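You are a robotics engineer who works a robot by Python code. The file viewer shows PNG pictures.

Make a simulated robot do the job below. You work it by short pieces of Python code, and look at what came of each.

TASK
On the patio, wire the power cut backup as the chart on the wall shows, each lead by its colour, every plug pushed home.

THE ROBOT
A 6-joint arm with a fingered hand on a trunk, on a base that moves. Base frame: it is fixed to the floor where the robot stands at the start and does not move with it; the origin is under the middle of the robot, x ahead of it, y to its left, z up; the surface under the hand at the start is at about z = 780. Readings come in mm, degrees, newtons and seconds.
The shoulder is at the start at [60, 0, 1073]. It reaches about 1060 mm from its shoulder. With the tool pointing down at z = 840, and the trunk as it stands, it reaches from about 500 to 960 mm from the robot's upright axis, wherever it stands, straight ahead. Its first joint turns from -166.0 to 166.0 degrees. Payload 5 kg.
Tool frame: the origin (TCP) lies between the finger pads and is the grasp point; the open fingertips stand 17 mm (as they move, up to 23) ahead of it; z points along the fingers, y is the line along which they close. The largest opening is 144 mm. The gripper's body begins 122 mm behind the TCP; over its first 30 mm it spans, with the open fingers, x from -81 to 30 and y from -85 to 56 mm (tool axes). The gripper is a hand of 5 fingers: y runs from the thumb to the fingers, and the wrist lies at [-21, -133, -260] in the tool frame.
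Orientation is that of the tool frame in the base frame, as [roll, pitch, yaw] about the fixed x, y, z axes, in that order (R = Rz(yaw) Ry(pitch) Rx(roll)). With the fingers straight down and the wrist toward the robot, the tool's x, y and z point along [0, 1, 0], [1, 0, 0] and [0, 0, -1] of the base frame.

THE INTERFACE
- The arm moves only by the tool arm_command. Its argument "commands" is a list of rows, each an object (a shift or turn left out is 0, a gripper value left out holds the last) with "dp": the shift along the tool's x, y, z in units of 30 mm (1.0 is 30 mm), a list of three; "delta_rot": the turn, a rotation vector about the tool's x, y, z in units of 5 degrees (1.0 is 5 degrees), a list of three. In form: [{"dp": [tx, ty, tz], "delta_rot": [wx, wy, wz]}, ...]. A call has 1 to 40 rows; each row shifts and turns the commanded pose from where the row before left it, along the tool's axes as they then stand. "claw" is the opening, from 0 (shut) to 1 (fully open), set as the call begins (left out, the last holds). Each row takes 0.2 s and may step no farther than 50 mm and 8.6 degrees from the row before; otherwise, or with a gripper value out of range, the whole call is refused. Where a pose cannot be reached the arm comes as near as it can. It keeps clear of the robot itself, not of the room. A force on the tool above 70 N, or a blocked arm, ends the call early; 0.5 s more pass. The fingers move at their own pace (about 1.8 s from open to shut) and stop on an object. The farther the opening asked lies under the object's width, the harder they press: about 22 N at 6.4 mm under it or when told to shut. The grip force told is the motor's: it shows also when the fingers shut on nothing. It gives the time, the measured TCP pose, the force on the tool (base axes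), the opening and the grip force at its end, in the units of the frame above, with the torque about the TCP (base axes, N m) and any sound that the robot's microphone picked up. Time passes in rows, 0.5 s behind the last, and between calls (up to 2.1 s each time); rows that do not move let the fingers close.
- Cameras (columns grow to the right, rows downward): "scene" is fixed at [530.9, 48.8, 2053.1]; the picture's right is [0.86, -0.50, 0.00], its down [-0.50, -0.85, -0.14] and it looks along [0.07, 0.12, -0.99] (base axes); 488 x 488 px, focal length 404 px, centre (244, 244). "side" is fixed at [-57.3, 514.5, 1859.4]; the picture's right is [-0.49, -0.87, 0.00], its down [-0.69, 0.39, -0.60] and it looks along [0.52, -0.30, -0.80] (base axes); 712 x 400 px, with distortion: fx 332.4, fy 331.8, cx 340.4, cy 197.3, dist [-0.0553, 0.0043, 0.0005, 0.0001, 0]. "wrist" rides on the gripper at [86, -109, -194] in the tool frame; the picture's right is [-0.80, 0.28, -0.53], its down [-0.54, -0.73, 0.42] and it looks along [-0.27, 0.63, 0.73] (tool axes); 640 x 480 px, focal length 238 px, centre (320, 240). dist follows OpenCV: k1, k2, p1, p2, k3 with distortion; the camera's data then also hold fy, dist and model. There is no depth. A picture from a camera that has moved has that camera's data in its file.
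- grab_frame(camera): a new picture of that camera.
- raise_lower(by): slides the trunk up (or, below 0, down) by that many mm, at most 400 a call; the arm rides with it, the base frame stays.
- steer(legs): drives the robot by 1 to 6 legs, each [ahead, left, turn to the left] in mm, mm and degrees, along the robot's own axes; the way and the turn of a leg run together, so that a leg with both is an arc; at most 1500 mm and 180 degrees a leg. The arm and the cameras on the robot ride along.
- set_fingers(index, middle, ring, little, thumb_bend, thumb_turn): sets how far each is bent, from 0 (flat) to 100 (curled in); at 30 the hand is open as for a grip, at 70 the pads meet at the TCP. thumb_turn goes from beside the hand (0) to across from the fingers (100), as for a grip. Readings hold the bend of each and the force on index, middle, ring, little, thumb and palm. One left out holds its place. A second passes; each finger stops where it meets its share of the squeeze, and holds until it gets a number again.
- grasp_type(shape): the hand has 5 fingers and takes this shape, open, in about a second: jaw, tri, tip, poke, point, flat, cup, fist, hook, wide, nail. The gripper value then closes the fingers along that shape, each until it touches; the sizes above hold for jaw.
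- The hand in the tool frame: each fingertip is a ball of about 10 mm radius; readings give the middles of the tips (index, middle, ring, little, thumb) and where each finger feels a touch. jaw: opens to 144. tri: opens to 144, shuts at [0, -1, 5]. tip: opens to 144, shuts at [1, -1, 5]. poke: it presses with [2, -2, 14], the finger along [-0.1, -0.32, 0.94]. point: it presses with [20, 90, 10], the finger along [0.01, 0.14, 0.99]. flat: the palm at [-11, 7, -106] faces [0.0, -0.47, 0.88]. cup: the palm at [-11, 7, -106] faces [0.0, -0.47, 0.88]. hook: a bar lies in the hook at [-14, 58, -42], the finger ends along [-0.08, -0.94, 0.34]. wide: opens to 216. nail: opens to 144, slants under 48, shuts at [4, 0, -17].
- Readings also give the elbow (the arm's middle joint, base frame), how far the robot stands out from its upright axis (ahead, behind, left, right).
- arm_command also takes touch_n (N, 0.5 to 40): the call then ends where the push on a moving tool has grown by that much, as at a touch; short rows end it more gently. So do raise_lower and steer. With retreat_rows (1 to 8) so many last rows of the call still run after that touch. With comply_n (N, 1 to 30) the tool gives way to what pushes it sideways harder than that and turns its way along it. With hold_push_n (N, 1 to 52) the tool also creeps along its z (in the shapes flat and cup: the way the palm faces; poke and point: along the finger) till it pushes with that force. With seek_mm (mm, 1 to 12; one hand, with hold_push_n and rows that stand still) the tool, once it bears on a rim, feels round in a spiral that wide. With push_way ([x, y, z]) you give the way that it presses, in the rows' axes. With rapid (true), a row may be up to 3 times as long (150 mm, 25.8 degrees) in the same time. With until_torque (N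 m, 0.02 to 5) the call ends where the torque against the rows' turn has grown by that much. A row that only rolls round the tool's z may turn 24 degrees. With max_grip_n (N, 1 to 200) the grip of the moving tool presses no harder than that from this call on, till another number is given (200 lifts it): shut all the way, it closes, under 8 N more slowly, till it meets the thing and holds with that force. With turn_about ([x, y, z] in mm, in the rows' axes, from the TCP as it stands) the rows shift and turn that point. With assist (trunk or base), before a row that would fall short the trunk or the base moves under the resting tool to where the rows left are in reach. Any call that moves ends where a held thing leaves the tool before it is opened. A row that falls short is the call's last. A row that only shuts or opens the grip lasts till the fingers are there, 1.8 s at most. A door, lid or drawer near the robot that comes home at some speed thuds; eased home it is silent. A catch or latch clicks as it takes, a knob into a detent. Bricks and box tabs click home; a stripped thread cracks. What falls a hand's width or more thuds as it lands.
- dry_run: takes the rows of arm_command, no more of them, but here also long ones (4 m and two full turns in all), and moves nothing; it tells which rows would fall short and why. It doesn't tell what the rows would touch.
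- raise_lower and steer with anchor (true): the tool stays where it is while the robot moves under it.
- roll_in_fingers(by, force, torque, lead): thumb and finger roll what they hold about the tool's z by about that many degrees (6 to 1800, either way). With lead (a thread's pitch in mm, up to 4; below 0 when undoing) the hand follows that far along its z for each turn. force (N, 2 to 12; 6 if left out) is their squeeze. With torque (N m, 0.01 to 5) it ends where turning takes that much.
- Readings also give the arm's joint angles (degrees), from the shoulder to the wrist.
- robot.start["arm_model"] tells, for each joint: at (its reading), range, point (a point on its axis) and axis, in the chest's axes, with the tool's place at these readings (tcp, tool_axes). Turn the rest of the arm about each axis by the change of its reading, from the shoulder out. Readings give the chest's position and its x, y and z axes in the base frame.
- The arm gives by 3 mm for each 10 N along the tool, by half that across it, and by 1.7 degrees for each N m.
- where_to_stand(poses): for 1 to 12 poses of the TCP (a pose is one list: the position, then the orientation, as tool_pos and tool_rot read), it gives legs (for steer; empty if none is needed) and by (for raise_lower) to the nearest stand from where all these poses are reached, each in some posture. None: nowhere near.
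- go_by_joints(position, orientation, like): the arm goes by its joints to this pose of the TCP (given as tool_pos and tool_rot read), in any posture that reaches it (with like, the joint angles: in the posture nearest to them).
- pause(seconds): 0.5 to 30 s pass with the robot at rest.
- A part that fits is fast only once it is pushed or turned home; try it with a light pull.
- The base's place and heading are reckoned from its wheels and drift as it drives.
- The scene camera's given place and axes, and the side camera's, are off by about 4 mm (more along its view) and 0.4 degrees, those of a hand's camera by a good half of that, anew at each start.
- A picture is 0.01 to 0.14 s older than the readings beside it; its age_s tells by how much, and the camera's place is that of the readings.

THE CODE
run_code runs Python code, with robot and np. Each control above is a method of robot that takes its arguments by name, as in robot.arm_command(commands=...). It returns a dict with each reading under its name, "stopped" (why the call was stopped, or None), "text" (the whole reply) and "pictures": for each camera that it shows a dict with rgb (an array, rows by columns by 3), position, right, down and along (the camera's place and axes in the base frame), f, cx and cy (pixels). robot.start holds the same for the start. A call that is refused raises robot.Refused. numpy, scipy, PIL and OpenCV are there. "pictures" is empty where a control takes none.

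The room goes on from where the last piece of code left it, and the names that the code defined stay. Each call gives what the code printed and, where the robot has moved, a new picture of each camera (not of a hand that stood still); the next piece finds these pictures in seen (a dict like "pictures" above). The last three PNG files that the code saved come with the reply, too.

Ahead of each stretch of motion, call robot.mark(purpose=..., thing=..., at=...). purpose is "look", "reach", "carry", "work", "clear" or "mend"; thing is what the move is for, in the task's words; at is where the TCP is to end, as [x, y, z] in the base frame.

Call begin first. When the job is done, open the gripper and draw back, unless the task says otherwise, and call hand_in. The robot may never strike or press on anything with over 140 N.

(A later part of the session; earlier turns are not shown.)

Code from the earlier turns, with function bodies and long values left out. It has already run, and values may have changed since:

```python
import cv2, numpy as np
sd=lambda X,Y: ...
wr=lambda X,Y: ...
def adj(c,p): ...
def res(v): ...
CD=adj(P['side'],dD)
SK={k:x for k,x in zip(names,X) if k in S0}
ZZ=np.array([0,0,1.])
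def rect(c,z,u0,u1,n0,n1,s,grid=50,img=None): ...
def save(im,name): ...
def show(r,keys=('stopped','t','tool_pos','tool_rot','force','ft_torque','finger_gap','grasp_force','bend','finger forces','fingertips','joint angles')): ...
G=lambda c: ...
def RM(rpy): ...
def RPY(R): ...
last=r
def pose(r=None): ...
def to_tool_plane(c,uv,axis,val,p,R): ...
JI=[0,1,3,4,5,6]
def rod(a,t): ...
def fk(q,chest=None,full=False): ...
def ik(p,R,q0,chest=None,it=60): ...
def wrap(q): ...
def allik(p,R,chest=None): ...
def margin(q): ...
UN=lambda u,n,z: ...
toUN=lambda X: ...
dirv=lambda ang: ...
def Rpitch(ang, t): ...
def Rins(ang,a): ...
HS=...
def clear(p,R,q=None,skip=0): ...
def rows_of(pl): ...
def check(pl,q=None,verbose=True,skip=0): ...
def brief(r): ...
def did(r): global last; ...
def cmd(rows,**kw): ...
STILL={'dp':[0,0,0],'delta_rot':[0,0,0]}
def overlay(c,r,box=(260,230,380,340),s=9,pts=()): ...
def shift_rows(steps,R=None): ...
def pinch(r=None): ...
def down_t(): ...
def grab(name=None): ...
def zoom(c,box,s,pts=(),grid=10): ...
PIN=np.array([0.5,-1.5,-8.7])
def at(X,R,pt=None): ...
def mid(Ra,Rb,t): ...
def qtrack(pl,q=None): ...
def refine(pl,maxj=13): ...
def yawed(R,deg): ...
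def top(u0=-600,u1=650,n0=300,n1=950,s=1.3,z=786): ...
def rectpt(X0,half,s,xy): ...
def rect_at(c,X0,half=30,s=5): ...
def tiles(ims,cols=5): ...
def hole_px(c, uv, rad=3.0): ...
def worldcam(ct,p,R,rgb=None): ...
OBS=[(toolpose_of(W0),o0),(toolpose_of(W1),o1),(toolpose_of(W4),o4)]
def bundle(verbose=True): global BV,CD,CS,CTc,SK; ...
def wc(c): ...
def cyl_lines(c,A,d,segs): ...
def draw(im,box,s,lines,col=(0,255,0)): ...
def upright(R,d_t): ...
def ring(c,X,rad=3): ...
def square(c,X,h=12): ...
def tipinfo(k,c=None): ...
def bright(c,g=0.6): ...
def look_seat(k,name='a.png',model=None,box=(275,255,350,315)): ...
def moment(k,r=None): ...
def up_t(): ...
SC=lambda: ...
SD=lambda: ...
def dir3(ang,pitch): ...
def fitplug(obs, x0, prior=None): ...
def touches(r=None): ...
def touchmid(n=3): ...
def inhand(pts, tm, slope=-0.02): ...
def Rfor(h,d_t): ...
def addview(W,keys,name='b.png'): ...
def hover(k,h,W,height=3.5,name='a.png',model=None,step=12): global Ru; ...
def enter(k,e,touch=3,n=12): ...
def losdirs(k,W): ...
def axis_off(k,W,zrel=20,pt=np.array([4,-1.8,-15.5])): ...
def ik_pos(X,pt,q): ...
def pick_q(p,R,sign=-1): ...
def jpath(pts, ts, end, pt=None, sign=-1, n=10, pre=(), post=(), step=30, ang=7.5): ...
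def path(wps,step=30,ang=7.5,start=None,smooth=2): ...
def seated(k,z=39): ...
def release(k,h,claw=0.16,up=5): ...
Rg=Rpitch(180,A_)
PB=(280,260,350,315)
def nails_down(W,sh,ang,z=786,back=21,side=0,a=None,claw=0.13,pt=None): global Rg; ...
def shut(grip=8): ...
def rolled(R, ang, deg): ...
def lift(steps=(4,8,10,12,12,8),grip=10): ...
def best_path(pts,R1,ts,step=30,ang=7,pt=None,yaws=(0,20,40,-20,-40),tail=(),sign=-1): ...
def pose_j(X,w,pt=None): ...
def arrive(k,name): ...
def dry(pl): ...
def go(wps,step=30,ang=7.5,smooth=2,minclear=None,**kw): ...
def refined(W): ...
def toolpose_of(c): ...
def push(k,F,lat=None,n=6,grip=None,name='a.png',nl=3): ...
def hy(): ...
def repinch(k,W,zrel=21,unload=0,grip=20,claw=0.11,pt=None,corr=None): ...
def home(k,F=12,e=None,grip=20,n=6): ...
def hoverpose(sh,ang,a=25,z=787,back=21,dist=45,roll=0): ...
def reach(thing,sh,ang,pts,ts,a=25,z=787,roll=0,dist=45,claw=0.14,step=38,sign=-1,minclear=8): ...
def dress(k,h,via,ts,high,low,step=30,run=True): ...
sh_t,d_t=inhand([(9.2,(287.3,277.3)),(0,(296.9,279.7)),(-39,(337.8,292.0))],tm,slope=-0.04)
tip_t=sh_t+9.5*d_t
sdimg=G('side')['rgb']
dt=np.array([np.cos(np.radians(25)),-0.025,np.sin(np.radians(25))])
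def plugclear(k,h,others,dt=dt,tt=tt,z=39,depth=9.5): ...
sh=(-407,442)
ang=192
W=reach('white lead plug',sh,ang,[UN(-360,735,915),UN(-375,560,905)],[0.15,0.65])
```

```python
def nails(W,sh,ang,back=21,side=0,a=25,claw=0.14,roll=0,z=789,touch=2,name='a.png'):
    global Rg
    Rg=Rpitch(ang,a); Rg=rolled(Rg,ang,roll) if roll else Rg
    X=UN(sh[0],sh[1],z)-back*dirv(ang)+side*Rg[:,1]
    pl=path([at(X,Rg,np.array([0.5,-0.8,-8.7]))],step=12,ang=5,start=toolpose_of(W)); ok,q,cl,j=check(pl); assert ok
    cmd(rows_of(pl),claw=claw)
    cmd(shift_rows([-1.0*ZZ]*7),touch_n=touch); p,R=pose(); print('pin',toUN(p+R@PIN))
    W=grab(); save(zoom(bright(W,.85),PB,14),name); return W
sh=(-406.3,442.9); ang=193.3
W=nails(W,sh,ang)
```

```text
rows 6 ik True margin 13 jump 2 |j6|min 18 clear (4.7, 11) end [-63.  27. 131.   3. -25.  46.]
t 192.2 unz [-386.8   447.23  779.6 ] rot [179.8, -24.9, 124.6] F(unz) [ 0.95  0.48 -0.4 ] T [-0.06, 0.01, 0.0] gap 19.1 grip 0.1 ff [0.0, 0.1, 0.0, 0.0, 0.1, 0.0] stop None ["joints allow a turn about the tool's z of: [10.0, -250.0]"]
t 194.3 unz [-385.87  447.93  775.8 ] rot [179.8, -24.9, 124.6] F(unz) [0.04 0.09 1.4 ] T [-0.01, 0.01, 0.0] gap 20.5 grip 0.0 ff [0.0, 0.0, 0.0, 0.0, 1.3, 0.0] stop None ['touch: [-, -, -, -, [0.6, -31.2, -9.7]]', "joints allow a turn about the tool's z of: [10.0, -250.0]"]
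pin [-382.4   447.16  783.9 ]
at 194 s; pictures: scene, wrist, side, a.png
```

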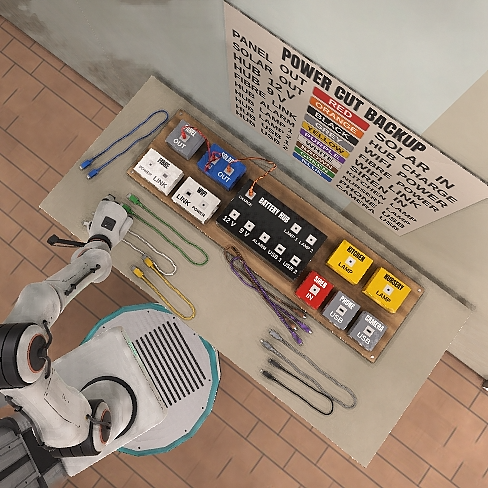

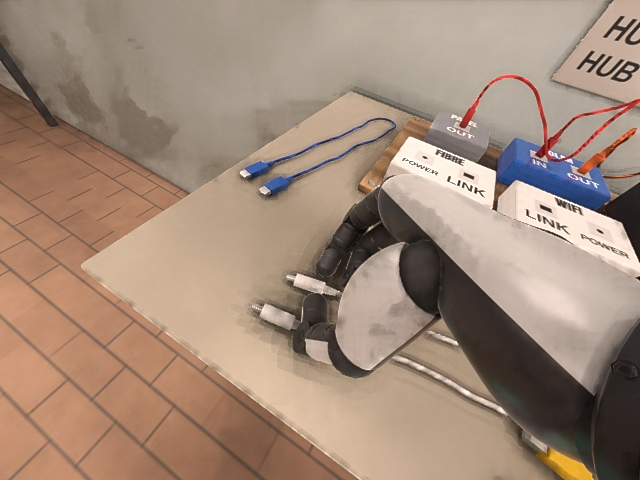

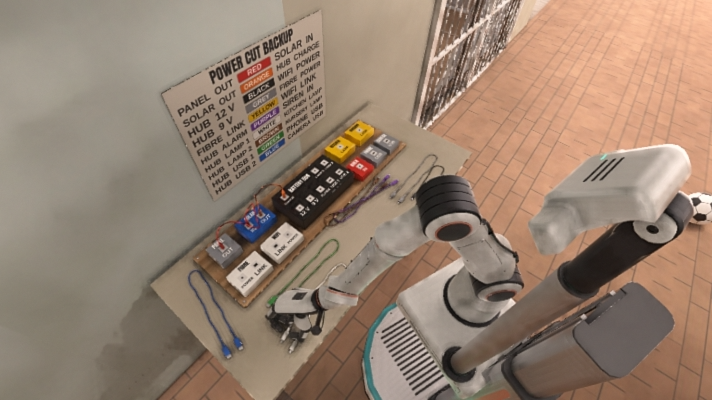

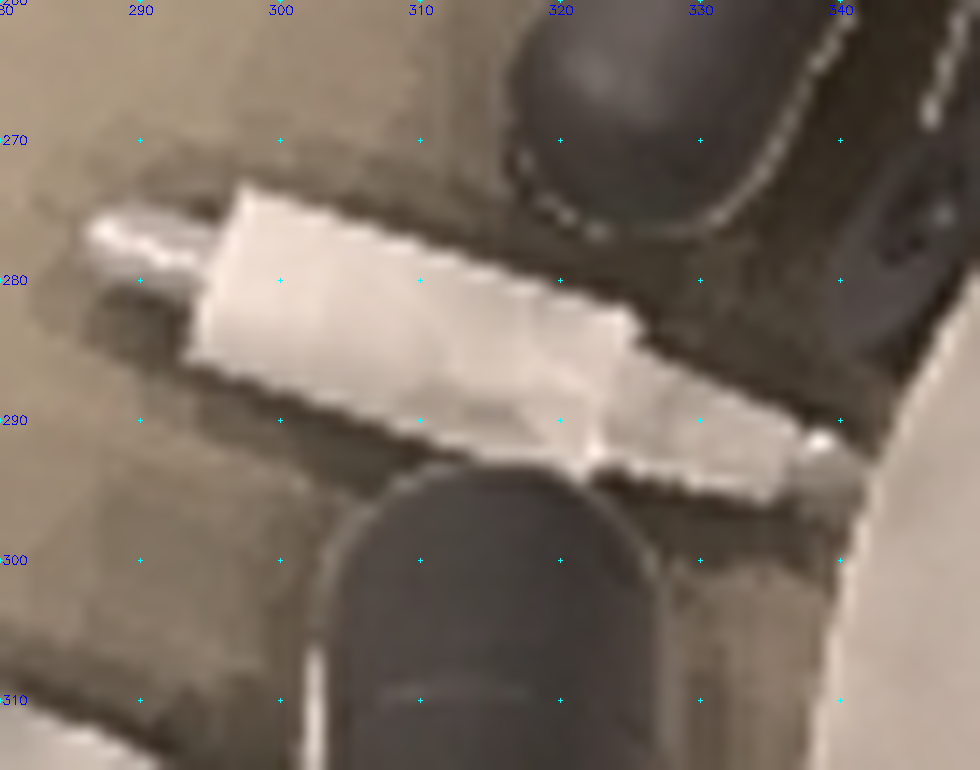

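```python
def shut(grip=9,e=None,F=2.5):
    rows=[STILL]*5 if e is None else shift_rows([e/2]*2)+[STILL]*3
    r=cmd(rows,claw=0.0,max_grip_n=grip,hold_push_n=F,push_way=down_t()); p,R=pose(); print('pin',toUN(p+R@PIN))
    W=grab(); save(zoom(bright(W,.85),PB,14),'b.png'); return W
W=shut(9,2*dirv(ang)); print(last['opening'] if 'opening' in last else [k for k in last])
```

```text
t 196.9 unz [-388.28  446.2   774.8 ] rot [179.7, -24.8, 124.6] F(unz) [-0.2  -0.24  0.8 ] T [-0.03, 0.01, 0.0] gap 3.2 grip 8.7 ff [7.5, 0.0, 0.1, 0.0, 7.9, 0.1] stop None ['mean force: [0.51, -0.82, 2.47]', 'touch: [[2.6, 3.3, -11.5], -, -, -, [3.5, -7.2, -13.8]]', "joints allow a turn about the tool's z of: [10.0, -250.0]"]
pin [-384.82  445.41  782.9 ]
['stopped', 'text', 't', 'tool_pos', 'tool_rot', 'force', 'mean force', 'ft_torque', 'finger_gap', 'grasp_force', 'shape', 'bend', 'finger forces', 'fingertips', 'touch', 'joint angles', 'elbow', "joints allow a turn about the tool's z of", 'trunk travel left (down, up)', 'robot x, y, heading', 'stands out', 'chest position', 'chest axes', 'pictures']
at 197 s; pictures: scene, wrist, side, b.png
```

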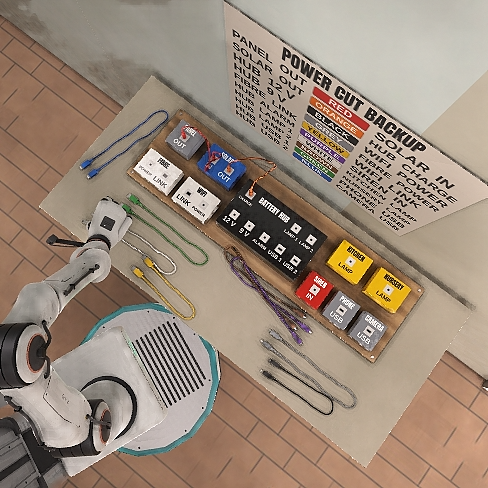

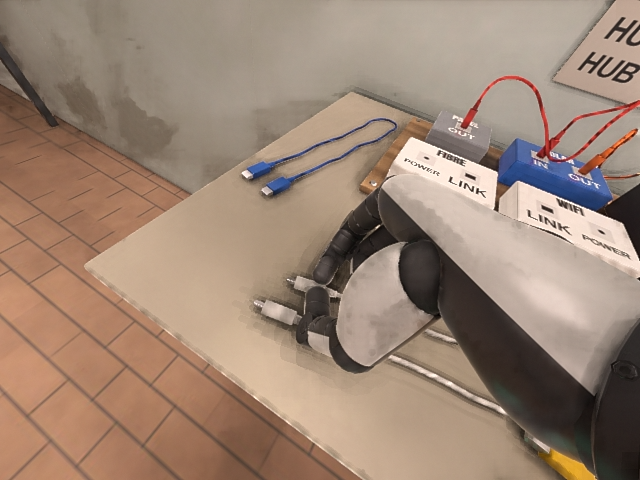

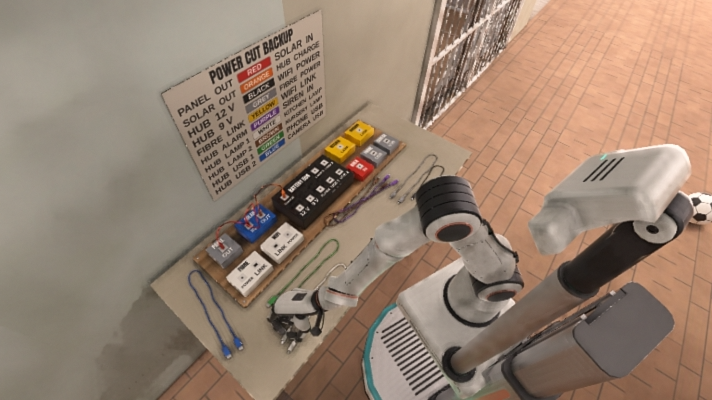

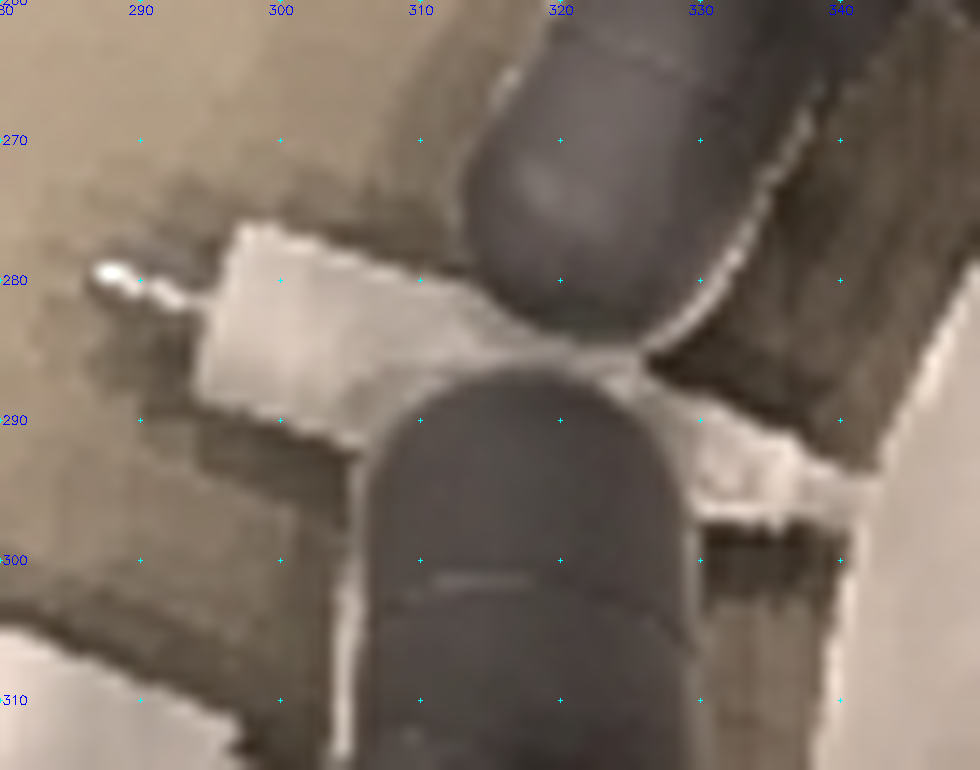

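```python
k='LAMP1'; robot.mark(purpose='carry',thing='white plug to HUB LAMP 1',at=(SK[k]+25*ZZ).round().tolist())
W=lift(grip=11)
```

```text
t 199.0 unz [-387.63  446.48  829.2 ] rot [179.8, -25.0, 125.1] F(unz) [-0.46 -0.89 -0.3 ] T [0.01, 0.0, 0.02] gap 2.7 grip 10.9 ff [9.7, 0.0, 0.0, 0.0, 9.3, 0.0] stop None ['touch: [[3.0, 4.4, -10.9], -, -, -, [3.8, -6.9, -11.8]]', "joints allow a turn about the tool's z of: [0.0, -250.0]"]
at 199 s; pictures: scene, wrist, side, a.png
```

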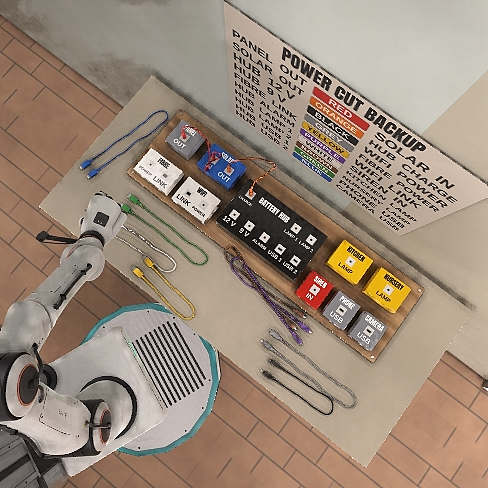

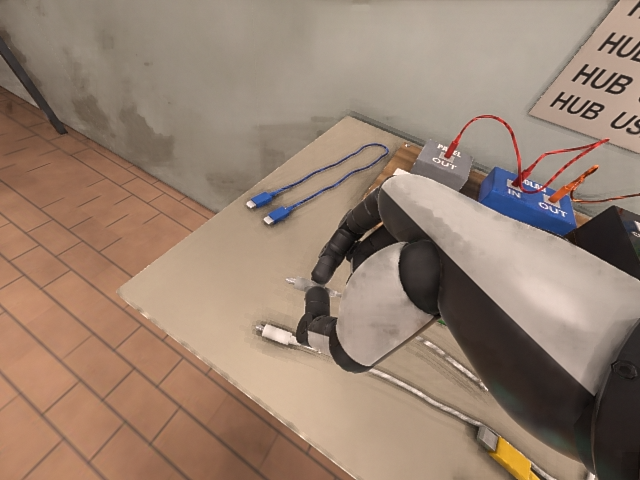

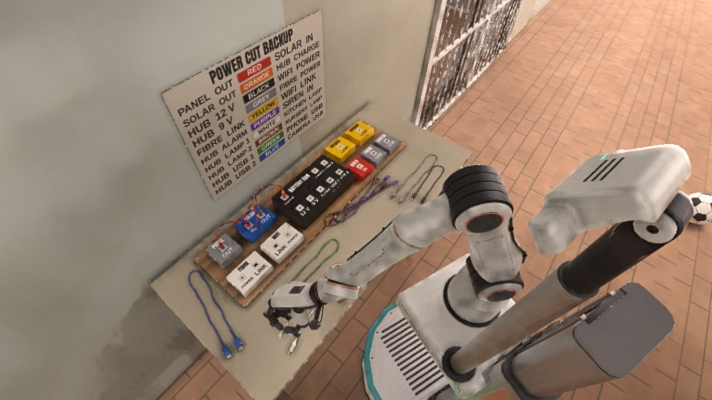

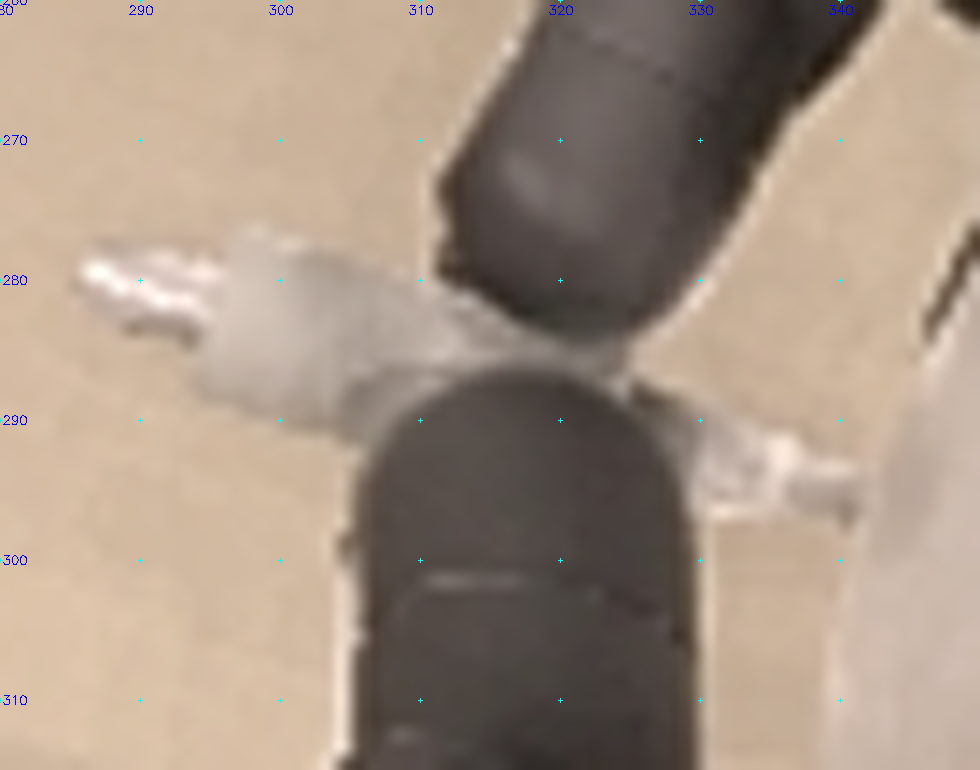

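```python
def meas(tip,shd,rel,tm=None,slope=-0.025):
    global sh_t,d_t,tip_t
    sh_t,d_t=inhand([(9.2,tip),(0,shd),(-39,rel)],touchmid(1) if tm is None else tm,slope=slope); tip_t=sh_t+9.5*d_t
meas((285.8,279.6),(295.4,282.4),(336,294))
h=70; Ri=Rfor(h,d_t); end=at(SK[k]+42*ZZ,Ri,tip_t)
wps=jpath([UN(-330,480,940),UN(-150,570,1030),UN(40,710,1010)],[0.15,0.5,0.85],at(UN(120,775,965),Ri),post=[end])
check(refine(path(wps,34,7)))
go(wps,step=34,ang=7,minclear=8); W=arrive(k,k)
```

```text
in hand [22.1  -2.78 -1.12 27.08 -0.04] grip at -21.4 res [ 1.07  0.08  0.33 -0.27 -1.12 -0.66  1.31 -0.59 -0.64]
rows 24 ik True margin 3 jump 5 |j6|min 17 clear (53.1, 11) end [ -2.  32. 108. -47. -51. -22.]
rows 24 ik True margin 3 jump 5 |j6|min 17 clear (53.1, 11) end [ -2.  32. 108. -47. -51. -22.]
t 204.3 unz [137.18 793.2  928.8 ] rot [175.0, 62.5, 177.2] F(unz) [0.45 0.04 0.7 ] T [-0.02, -0.05, -0.01] gap 2.7 grip 11.0 ff [9.6, 0.0, 0.1, 0.1, 8.8, 0.0] stop None ['touch: [[3.9, 3.5, -11.0], -, -, -, [4.4, -6.8, -10.9]]', "joints allow a turn about the tool's z of: [250.0, -70.0]"]
at 204 s; pictures: scene, wrist, side, b.png, a.png, c.png
```

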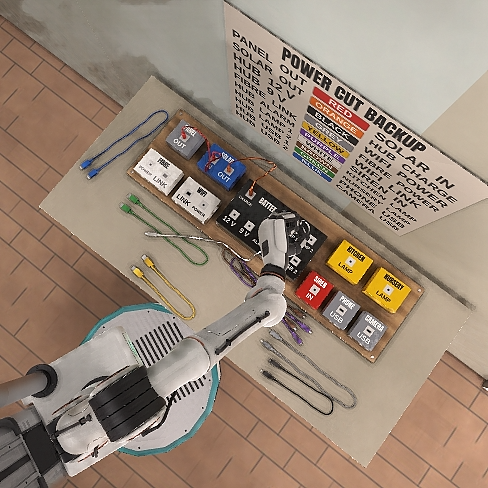

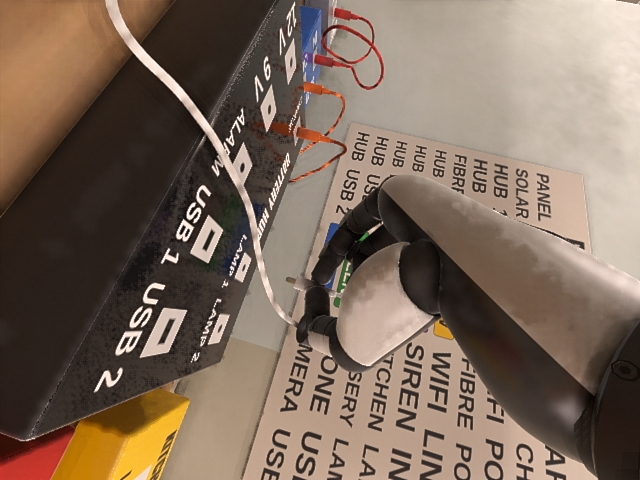

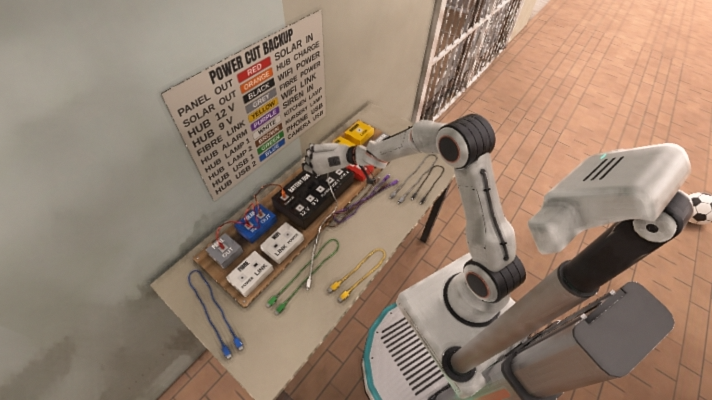

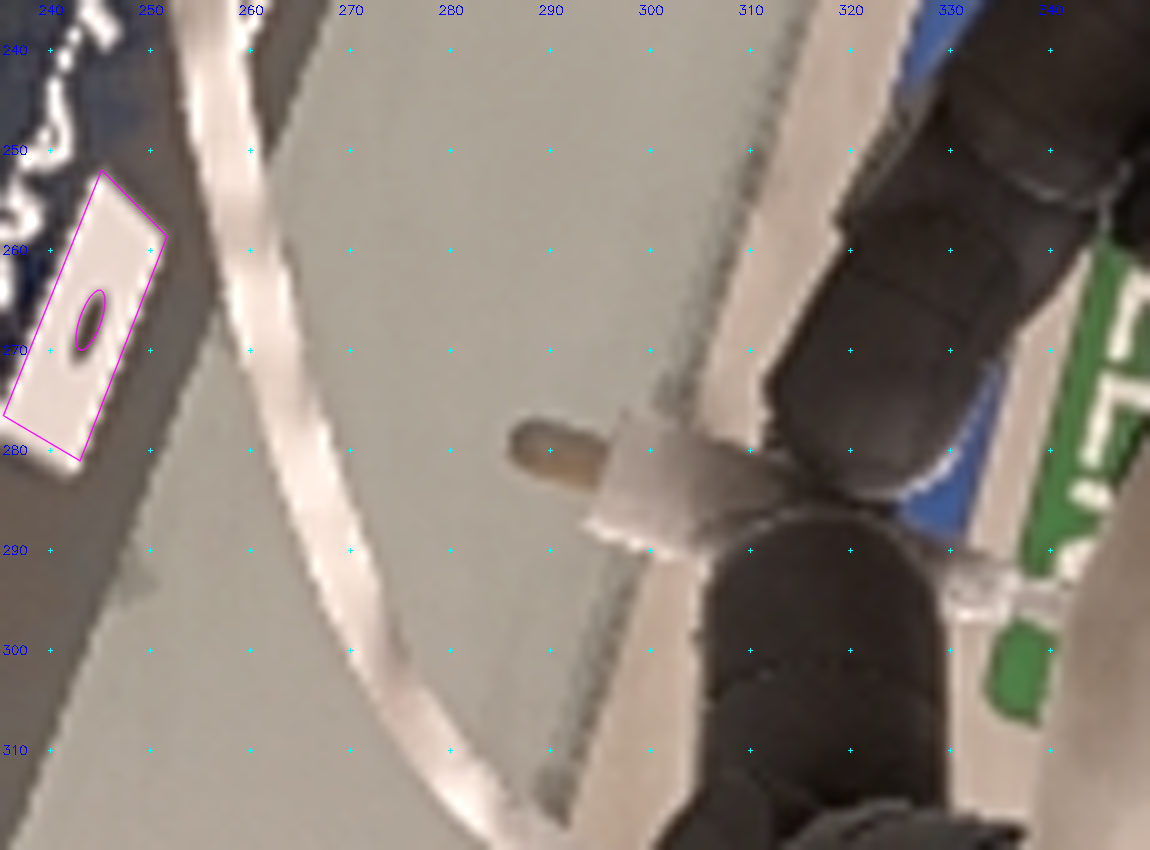

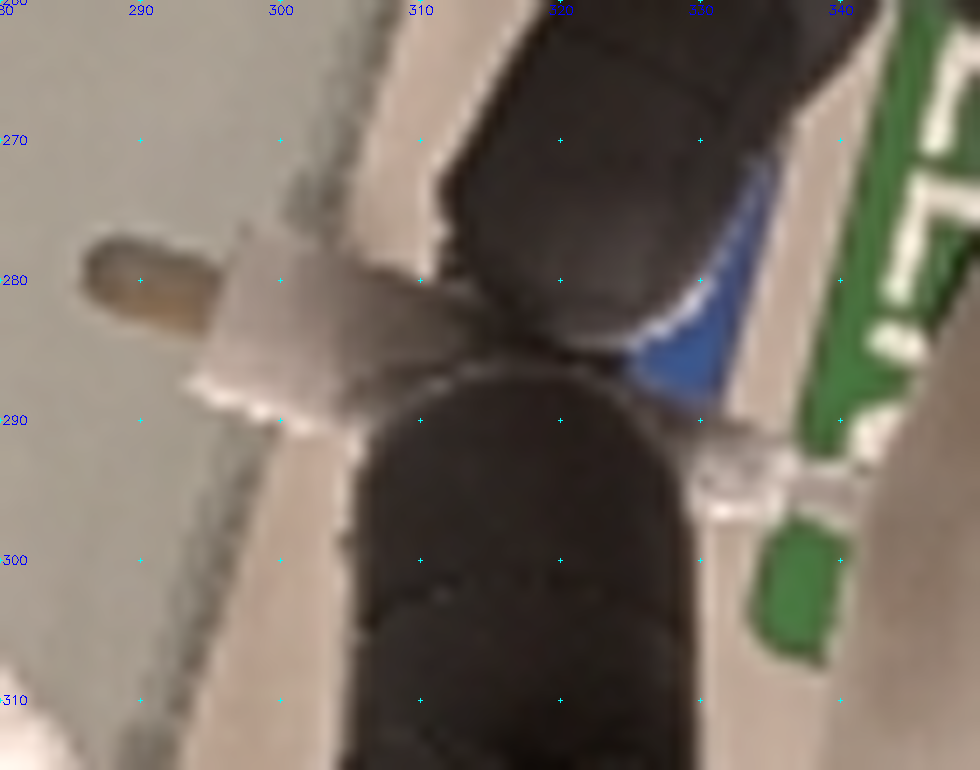

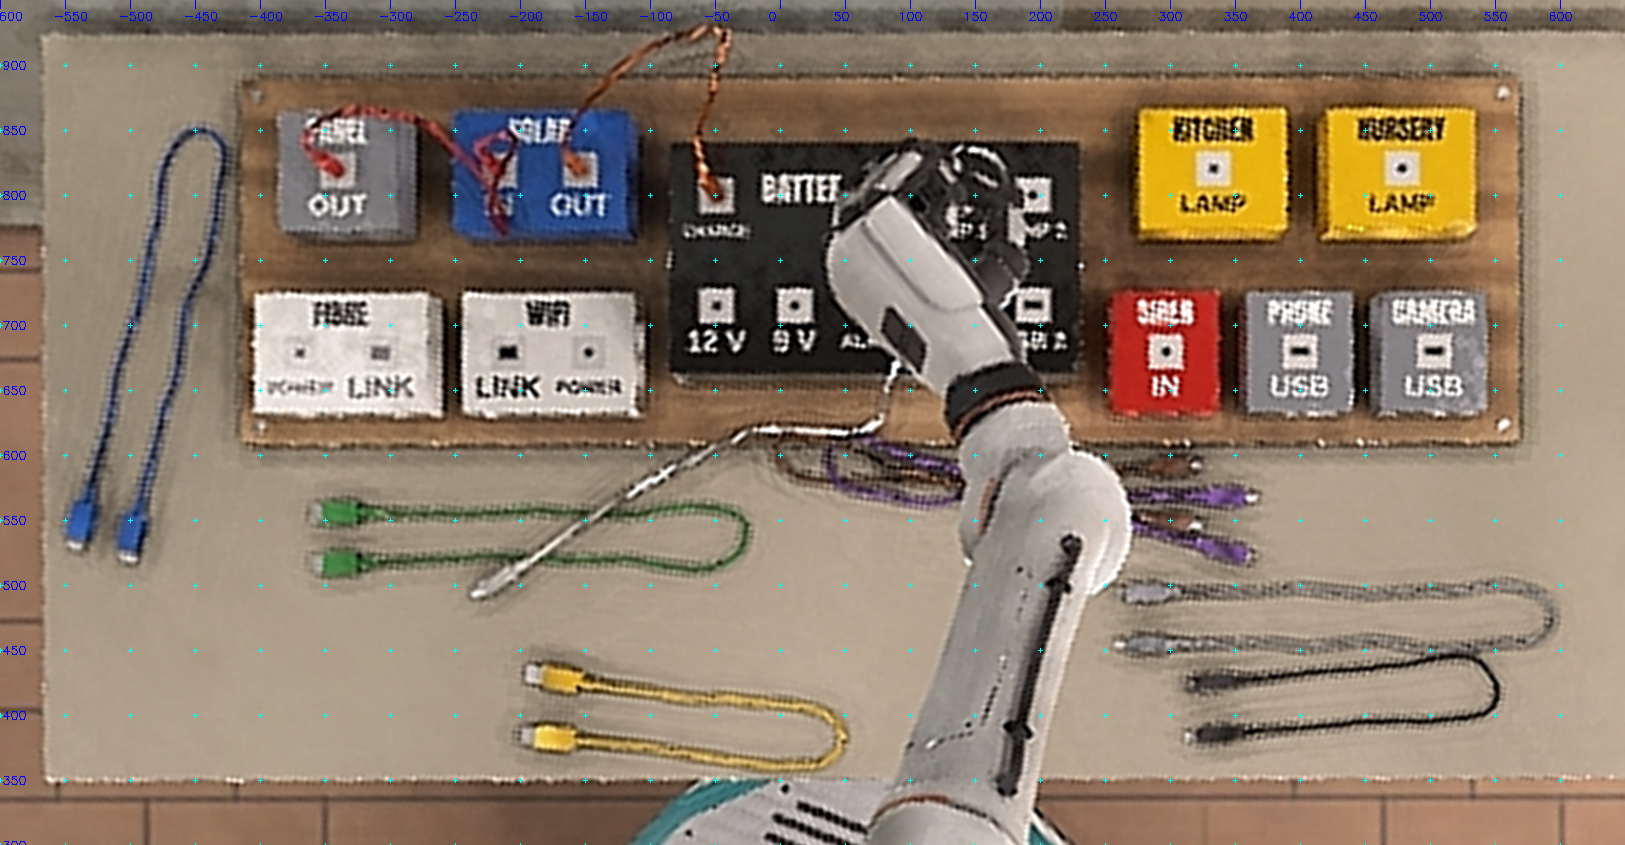

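```python
meas((285.9,279.2),(295.3,282.4),(336,294.3),touchmid(2))
ob=addview(W,['LAMP1','LAMP2','USB1','USB2','9V','12V']); bundle(False); refined(W)
Wh=hover(k,h,W)
```

```text
in hand [22.27 -2.86 -1.54 26.12 -0.04] grip at -20.9 res [ 0.88  0.45  0.64 -0.62 -1.25 -0.63  1.26 -0.48 -0.5 ]
LAMP1 [-0.1   0.92] 13 True
LAMP2 [-0.19  1.12] 16 True
USB1 [-0.21  1.35] 94 True
USB2 [ 2.94 -1.12] 2394 True
9V [0.31 0.32] 22 True
12V [0.36 0.22] 17 True
cost 34.8 n 286 hand [-0.18  1.59 -0.27  0.12 -0.07  0.06] +- [0.38 0.44 0.43 0.07 0.06 0.06] th -0.06
pose fix [-0.13 -0.1  -0.15] [ 0.03 -0.03 -0.01]
rows 6 ik True margin 39 jump 2 |j6|min 51 clear (25.0, 1) end [ -3.  37. 108. -42. -55. -27.]
t 206.0 unz [136.35 798.16 890.2 ] rot [175.8, 63.8, 177.8] F(unz) [ 0.04  0.63 -0.3 ] T [0.01, -0.01, 0.01] gap 2.7 grip 11.5 ff [9.6, 0.1, 0.0, 0.0, 9.0, 0.0] stop None ['touch: [[4.3, 4.4, -11.8], -, -, -, [3.7, -6.5, -9.9]]', "joints allow a turn about the tool's z of: [260.0, -70.0]"]
tip-hole [0.1  2.27 3.77] [ 0. -0. -1.]
at 206 s; pictures: scene, wrist, side, b.png, a.png
```

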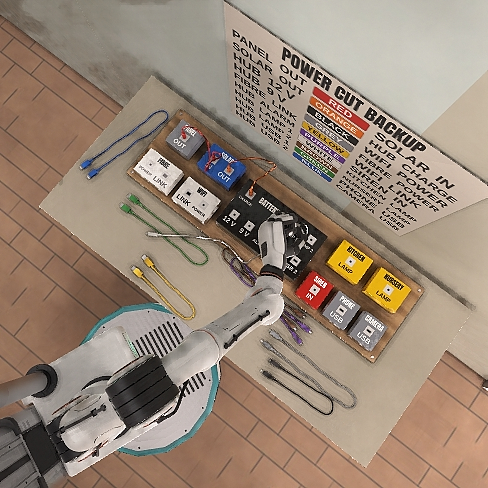

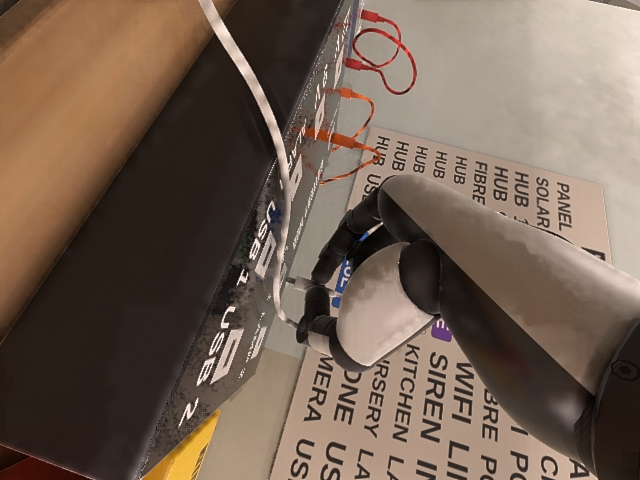

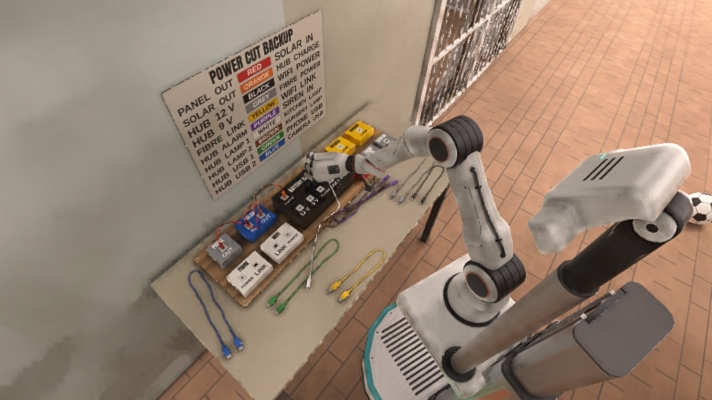

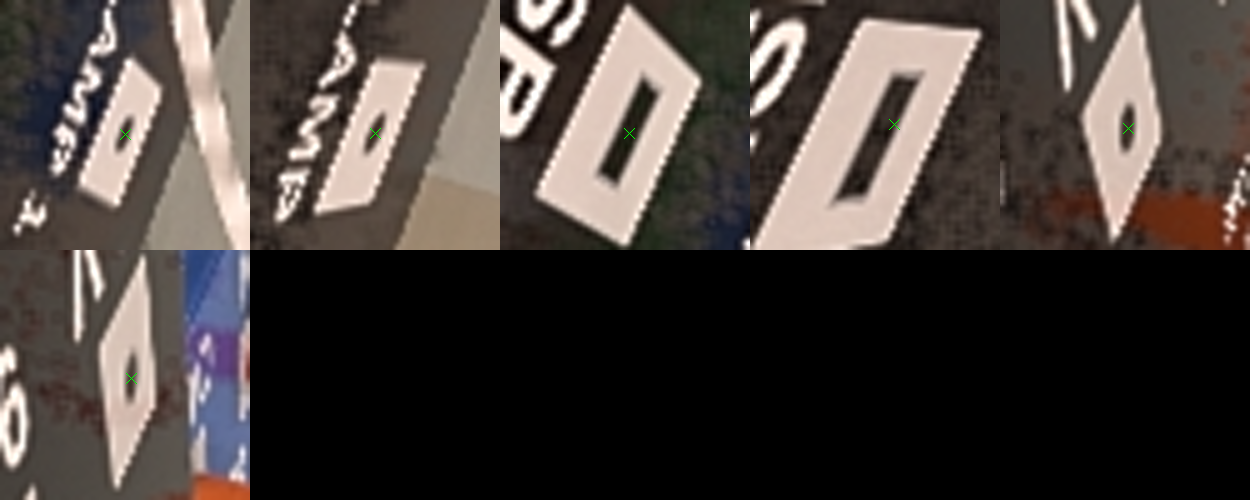

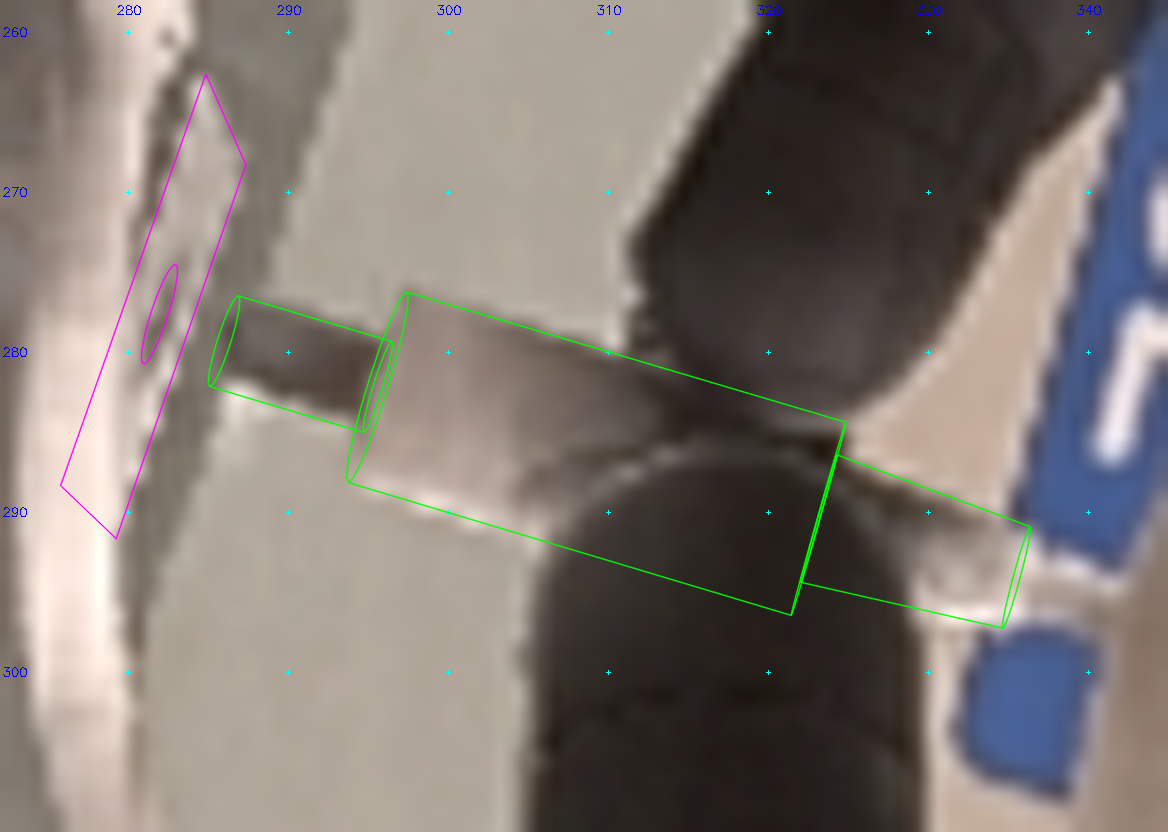

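```python
OBS[-1][1].pop('USB2'); bundle(False)
e=-tipinfo(k,Wh); print(e); e=UN(e[0],e[1],0)
los,lf=losdirs(k,Wh); hd,y=hy(); W,t=enter(k,e); W=look_seat(k)
```

```text
cost 24.2 n 284 hand [-0.31  1.79 -0.18  0.14 -0.04  0.05] +- [0.38 0.44 0.43 0.07 0.06 0.06] th 0.06
[-0.21 -2.39 -3.8 ]
t 207.9 unz [136.82 795.82 883.4 ] rot [175.8, 63.8, 177.8] F(unz) [ 0.63 -0.04 -0.8 ] T [-0.01, 0.03, 0.02] gap 2.7 grip 10.6 ff [9.7, 0.0, 0.1, 0.1, 9.0, 0.0] stop stopped in row 7: the force on the tool changed by as much as was asked; the commanded pose now lies on the row's line, as far along as the tool got ['touch: [[4.1, 3.8, -10.2], -, -, -, [3.7, -6.5, -10.4]]', "joints allow a turn about the tool's z of: [260.0, -70.0]", "stopped in row 7: the force on the tool changed by as much as was asked; the commanded pose now lies on the row's line, as far along as the tool got"]
tip [ 0.15  0.05 -2.27]
at 208 s; pictures: scene, wrist, side, a.png
```

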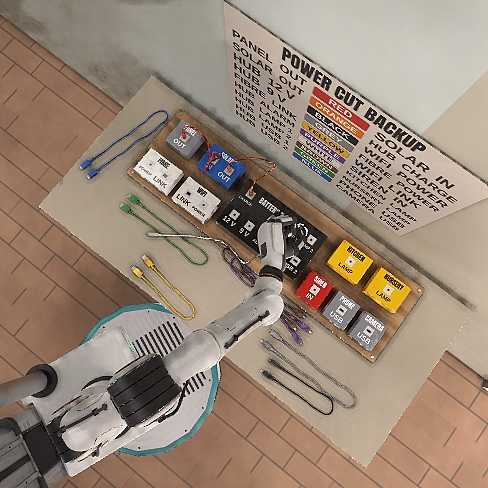

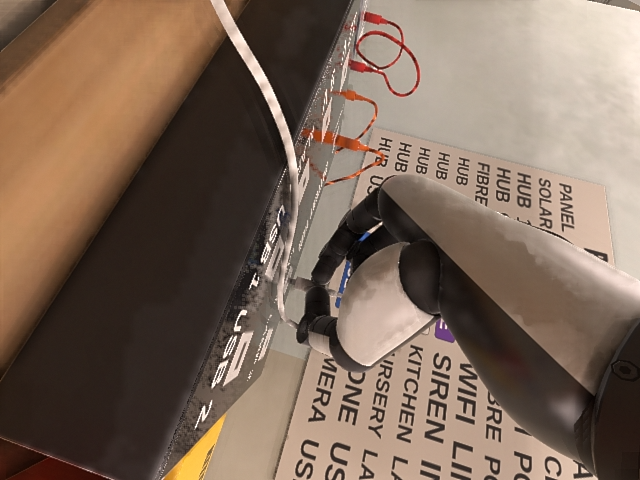

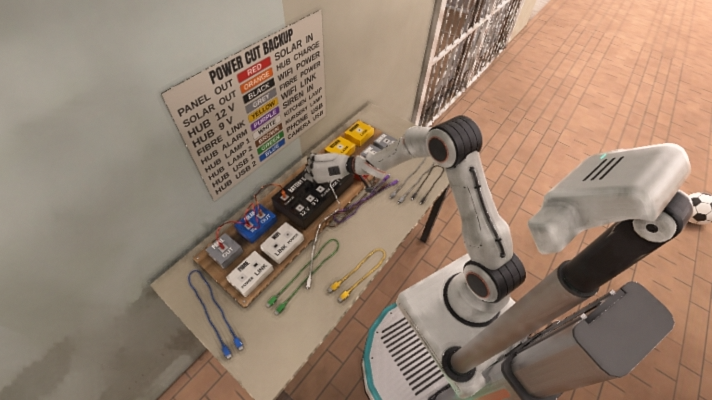

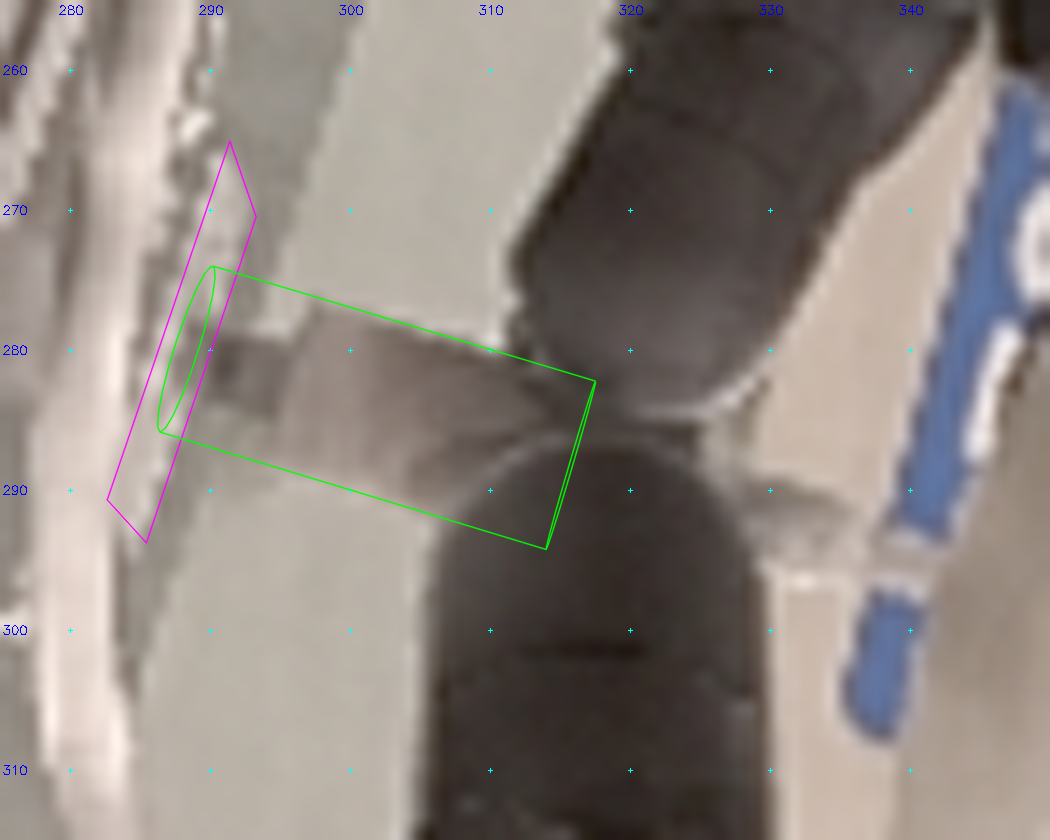

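```python
W=push(k,7,-0.8*y,n=5,grip=14)
```

```text
t 209.3 unz [136.37 795.24 881.6 ] rot [174.8, 64.4, 177.1] F(unz) [0.15 0.91 4.5 ] T [-0.03, 0.06, 0.01] gap 2.4 grip 14.5 ff [13.6, 0.1, 0.1, 0.0, 12.6, 0.1] stop None ['mean force: [-0.05, -0.7, 5.09]', 'touch: [[2.3, 4.3, -9.9], -, -, -, [1.8, -7.3, -10.2]]', "joints allow a turn about the tool's z of: [260.0, -70.0]"]
tip [-0.35  0.08 -5.12] F along h,y [0.91 0.17] mean [-0.07 -0.7 ]
at 209 s; pictures: scene, wrist, side, a.png
```

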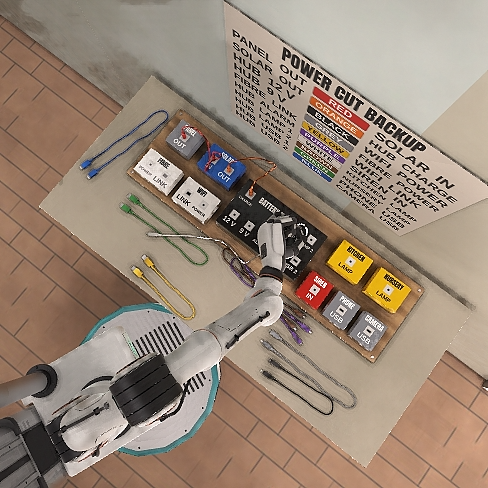

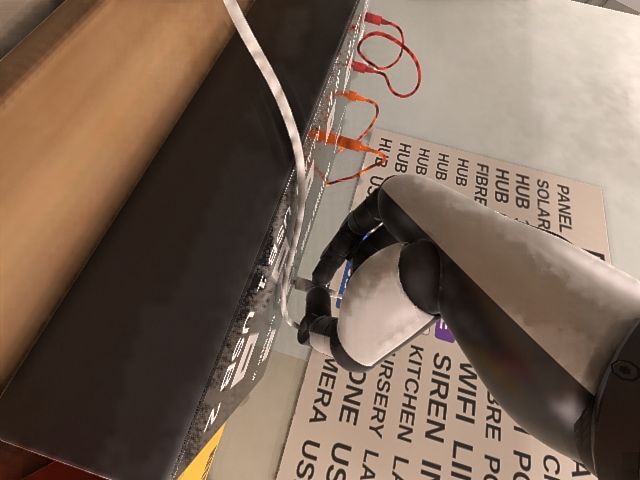

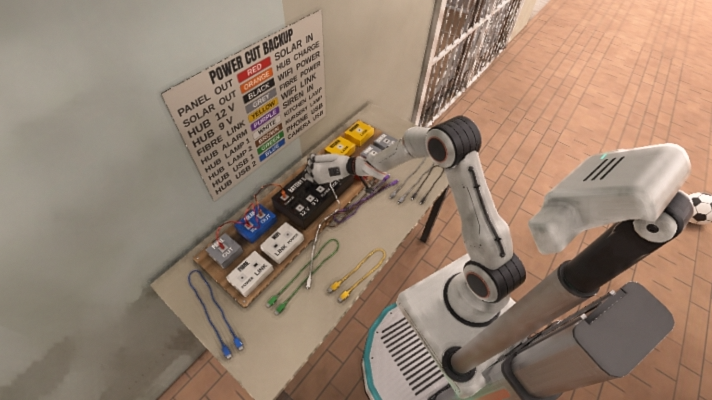

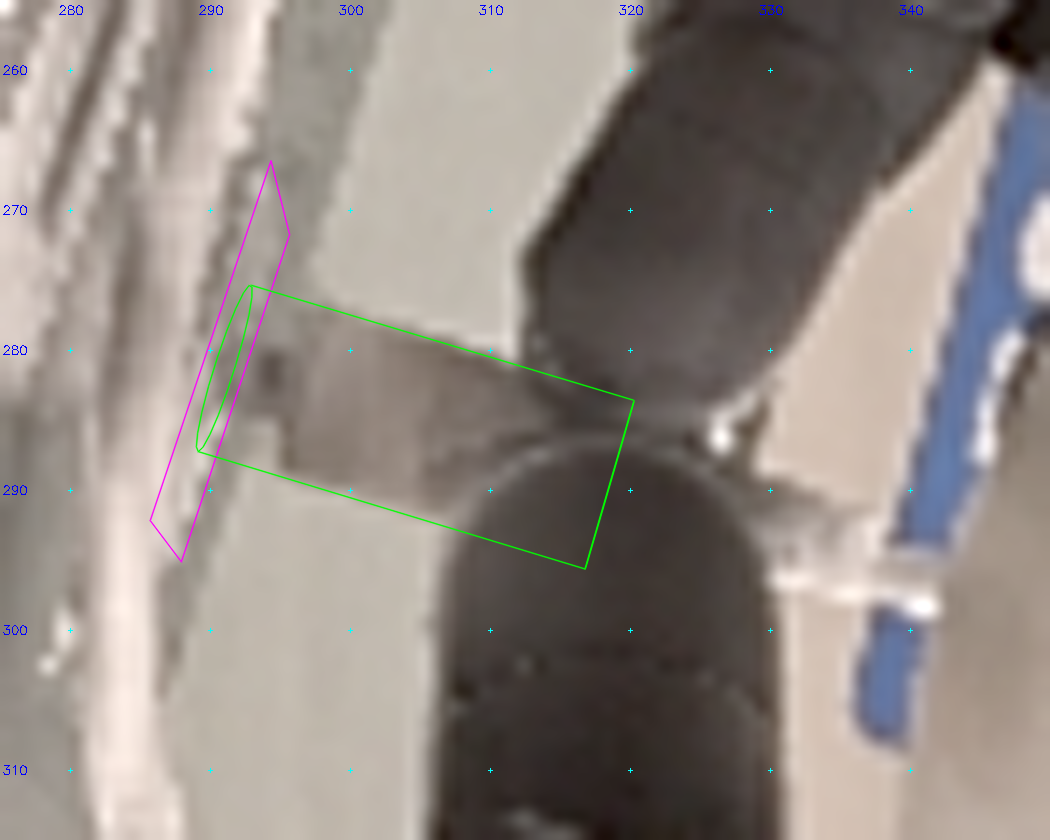

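```python
W=repinch(k,W,zrel=26,unload=1.8)
```

```text
repinch [ 2.16  4.33 -0.92]
t 211.3 unz [137.87 800.35 878.1 ] rot [175.0, 64.1, 177.1] F(unz) [-0.24  0.2  -0.1 ] T [-0.03, -0.01, 0.0] gap 16.8 grip 0.1 ff [0.0, 0.0, 0.0, 0.0, 0.1, 0.0] stop None ["joints allow a turn about the tool's z of: [260.0, -70.0]"]
left over [-0.07 -0.25  1.81]
at 211 s; pictures: scene, wrist, side, b.png
```

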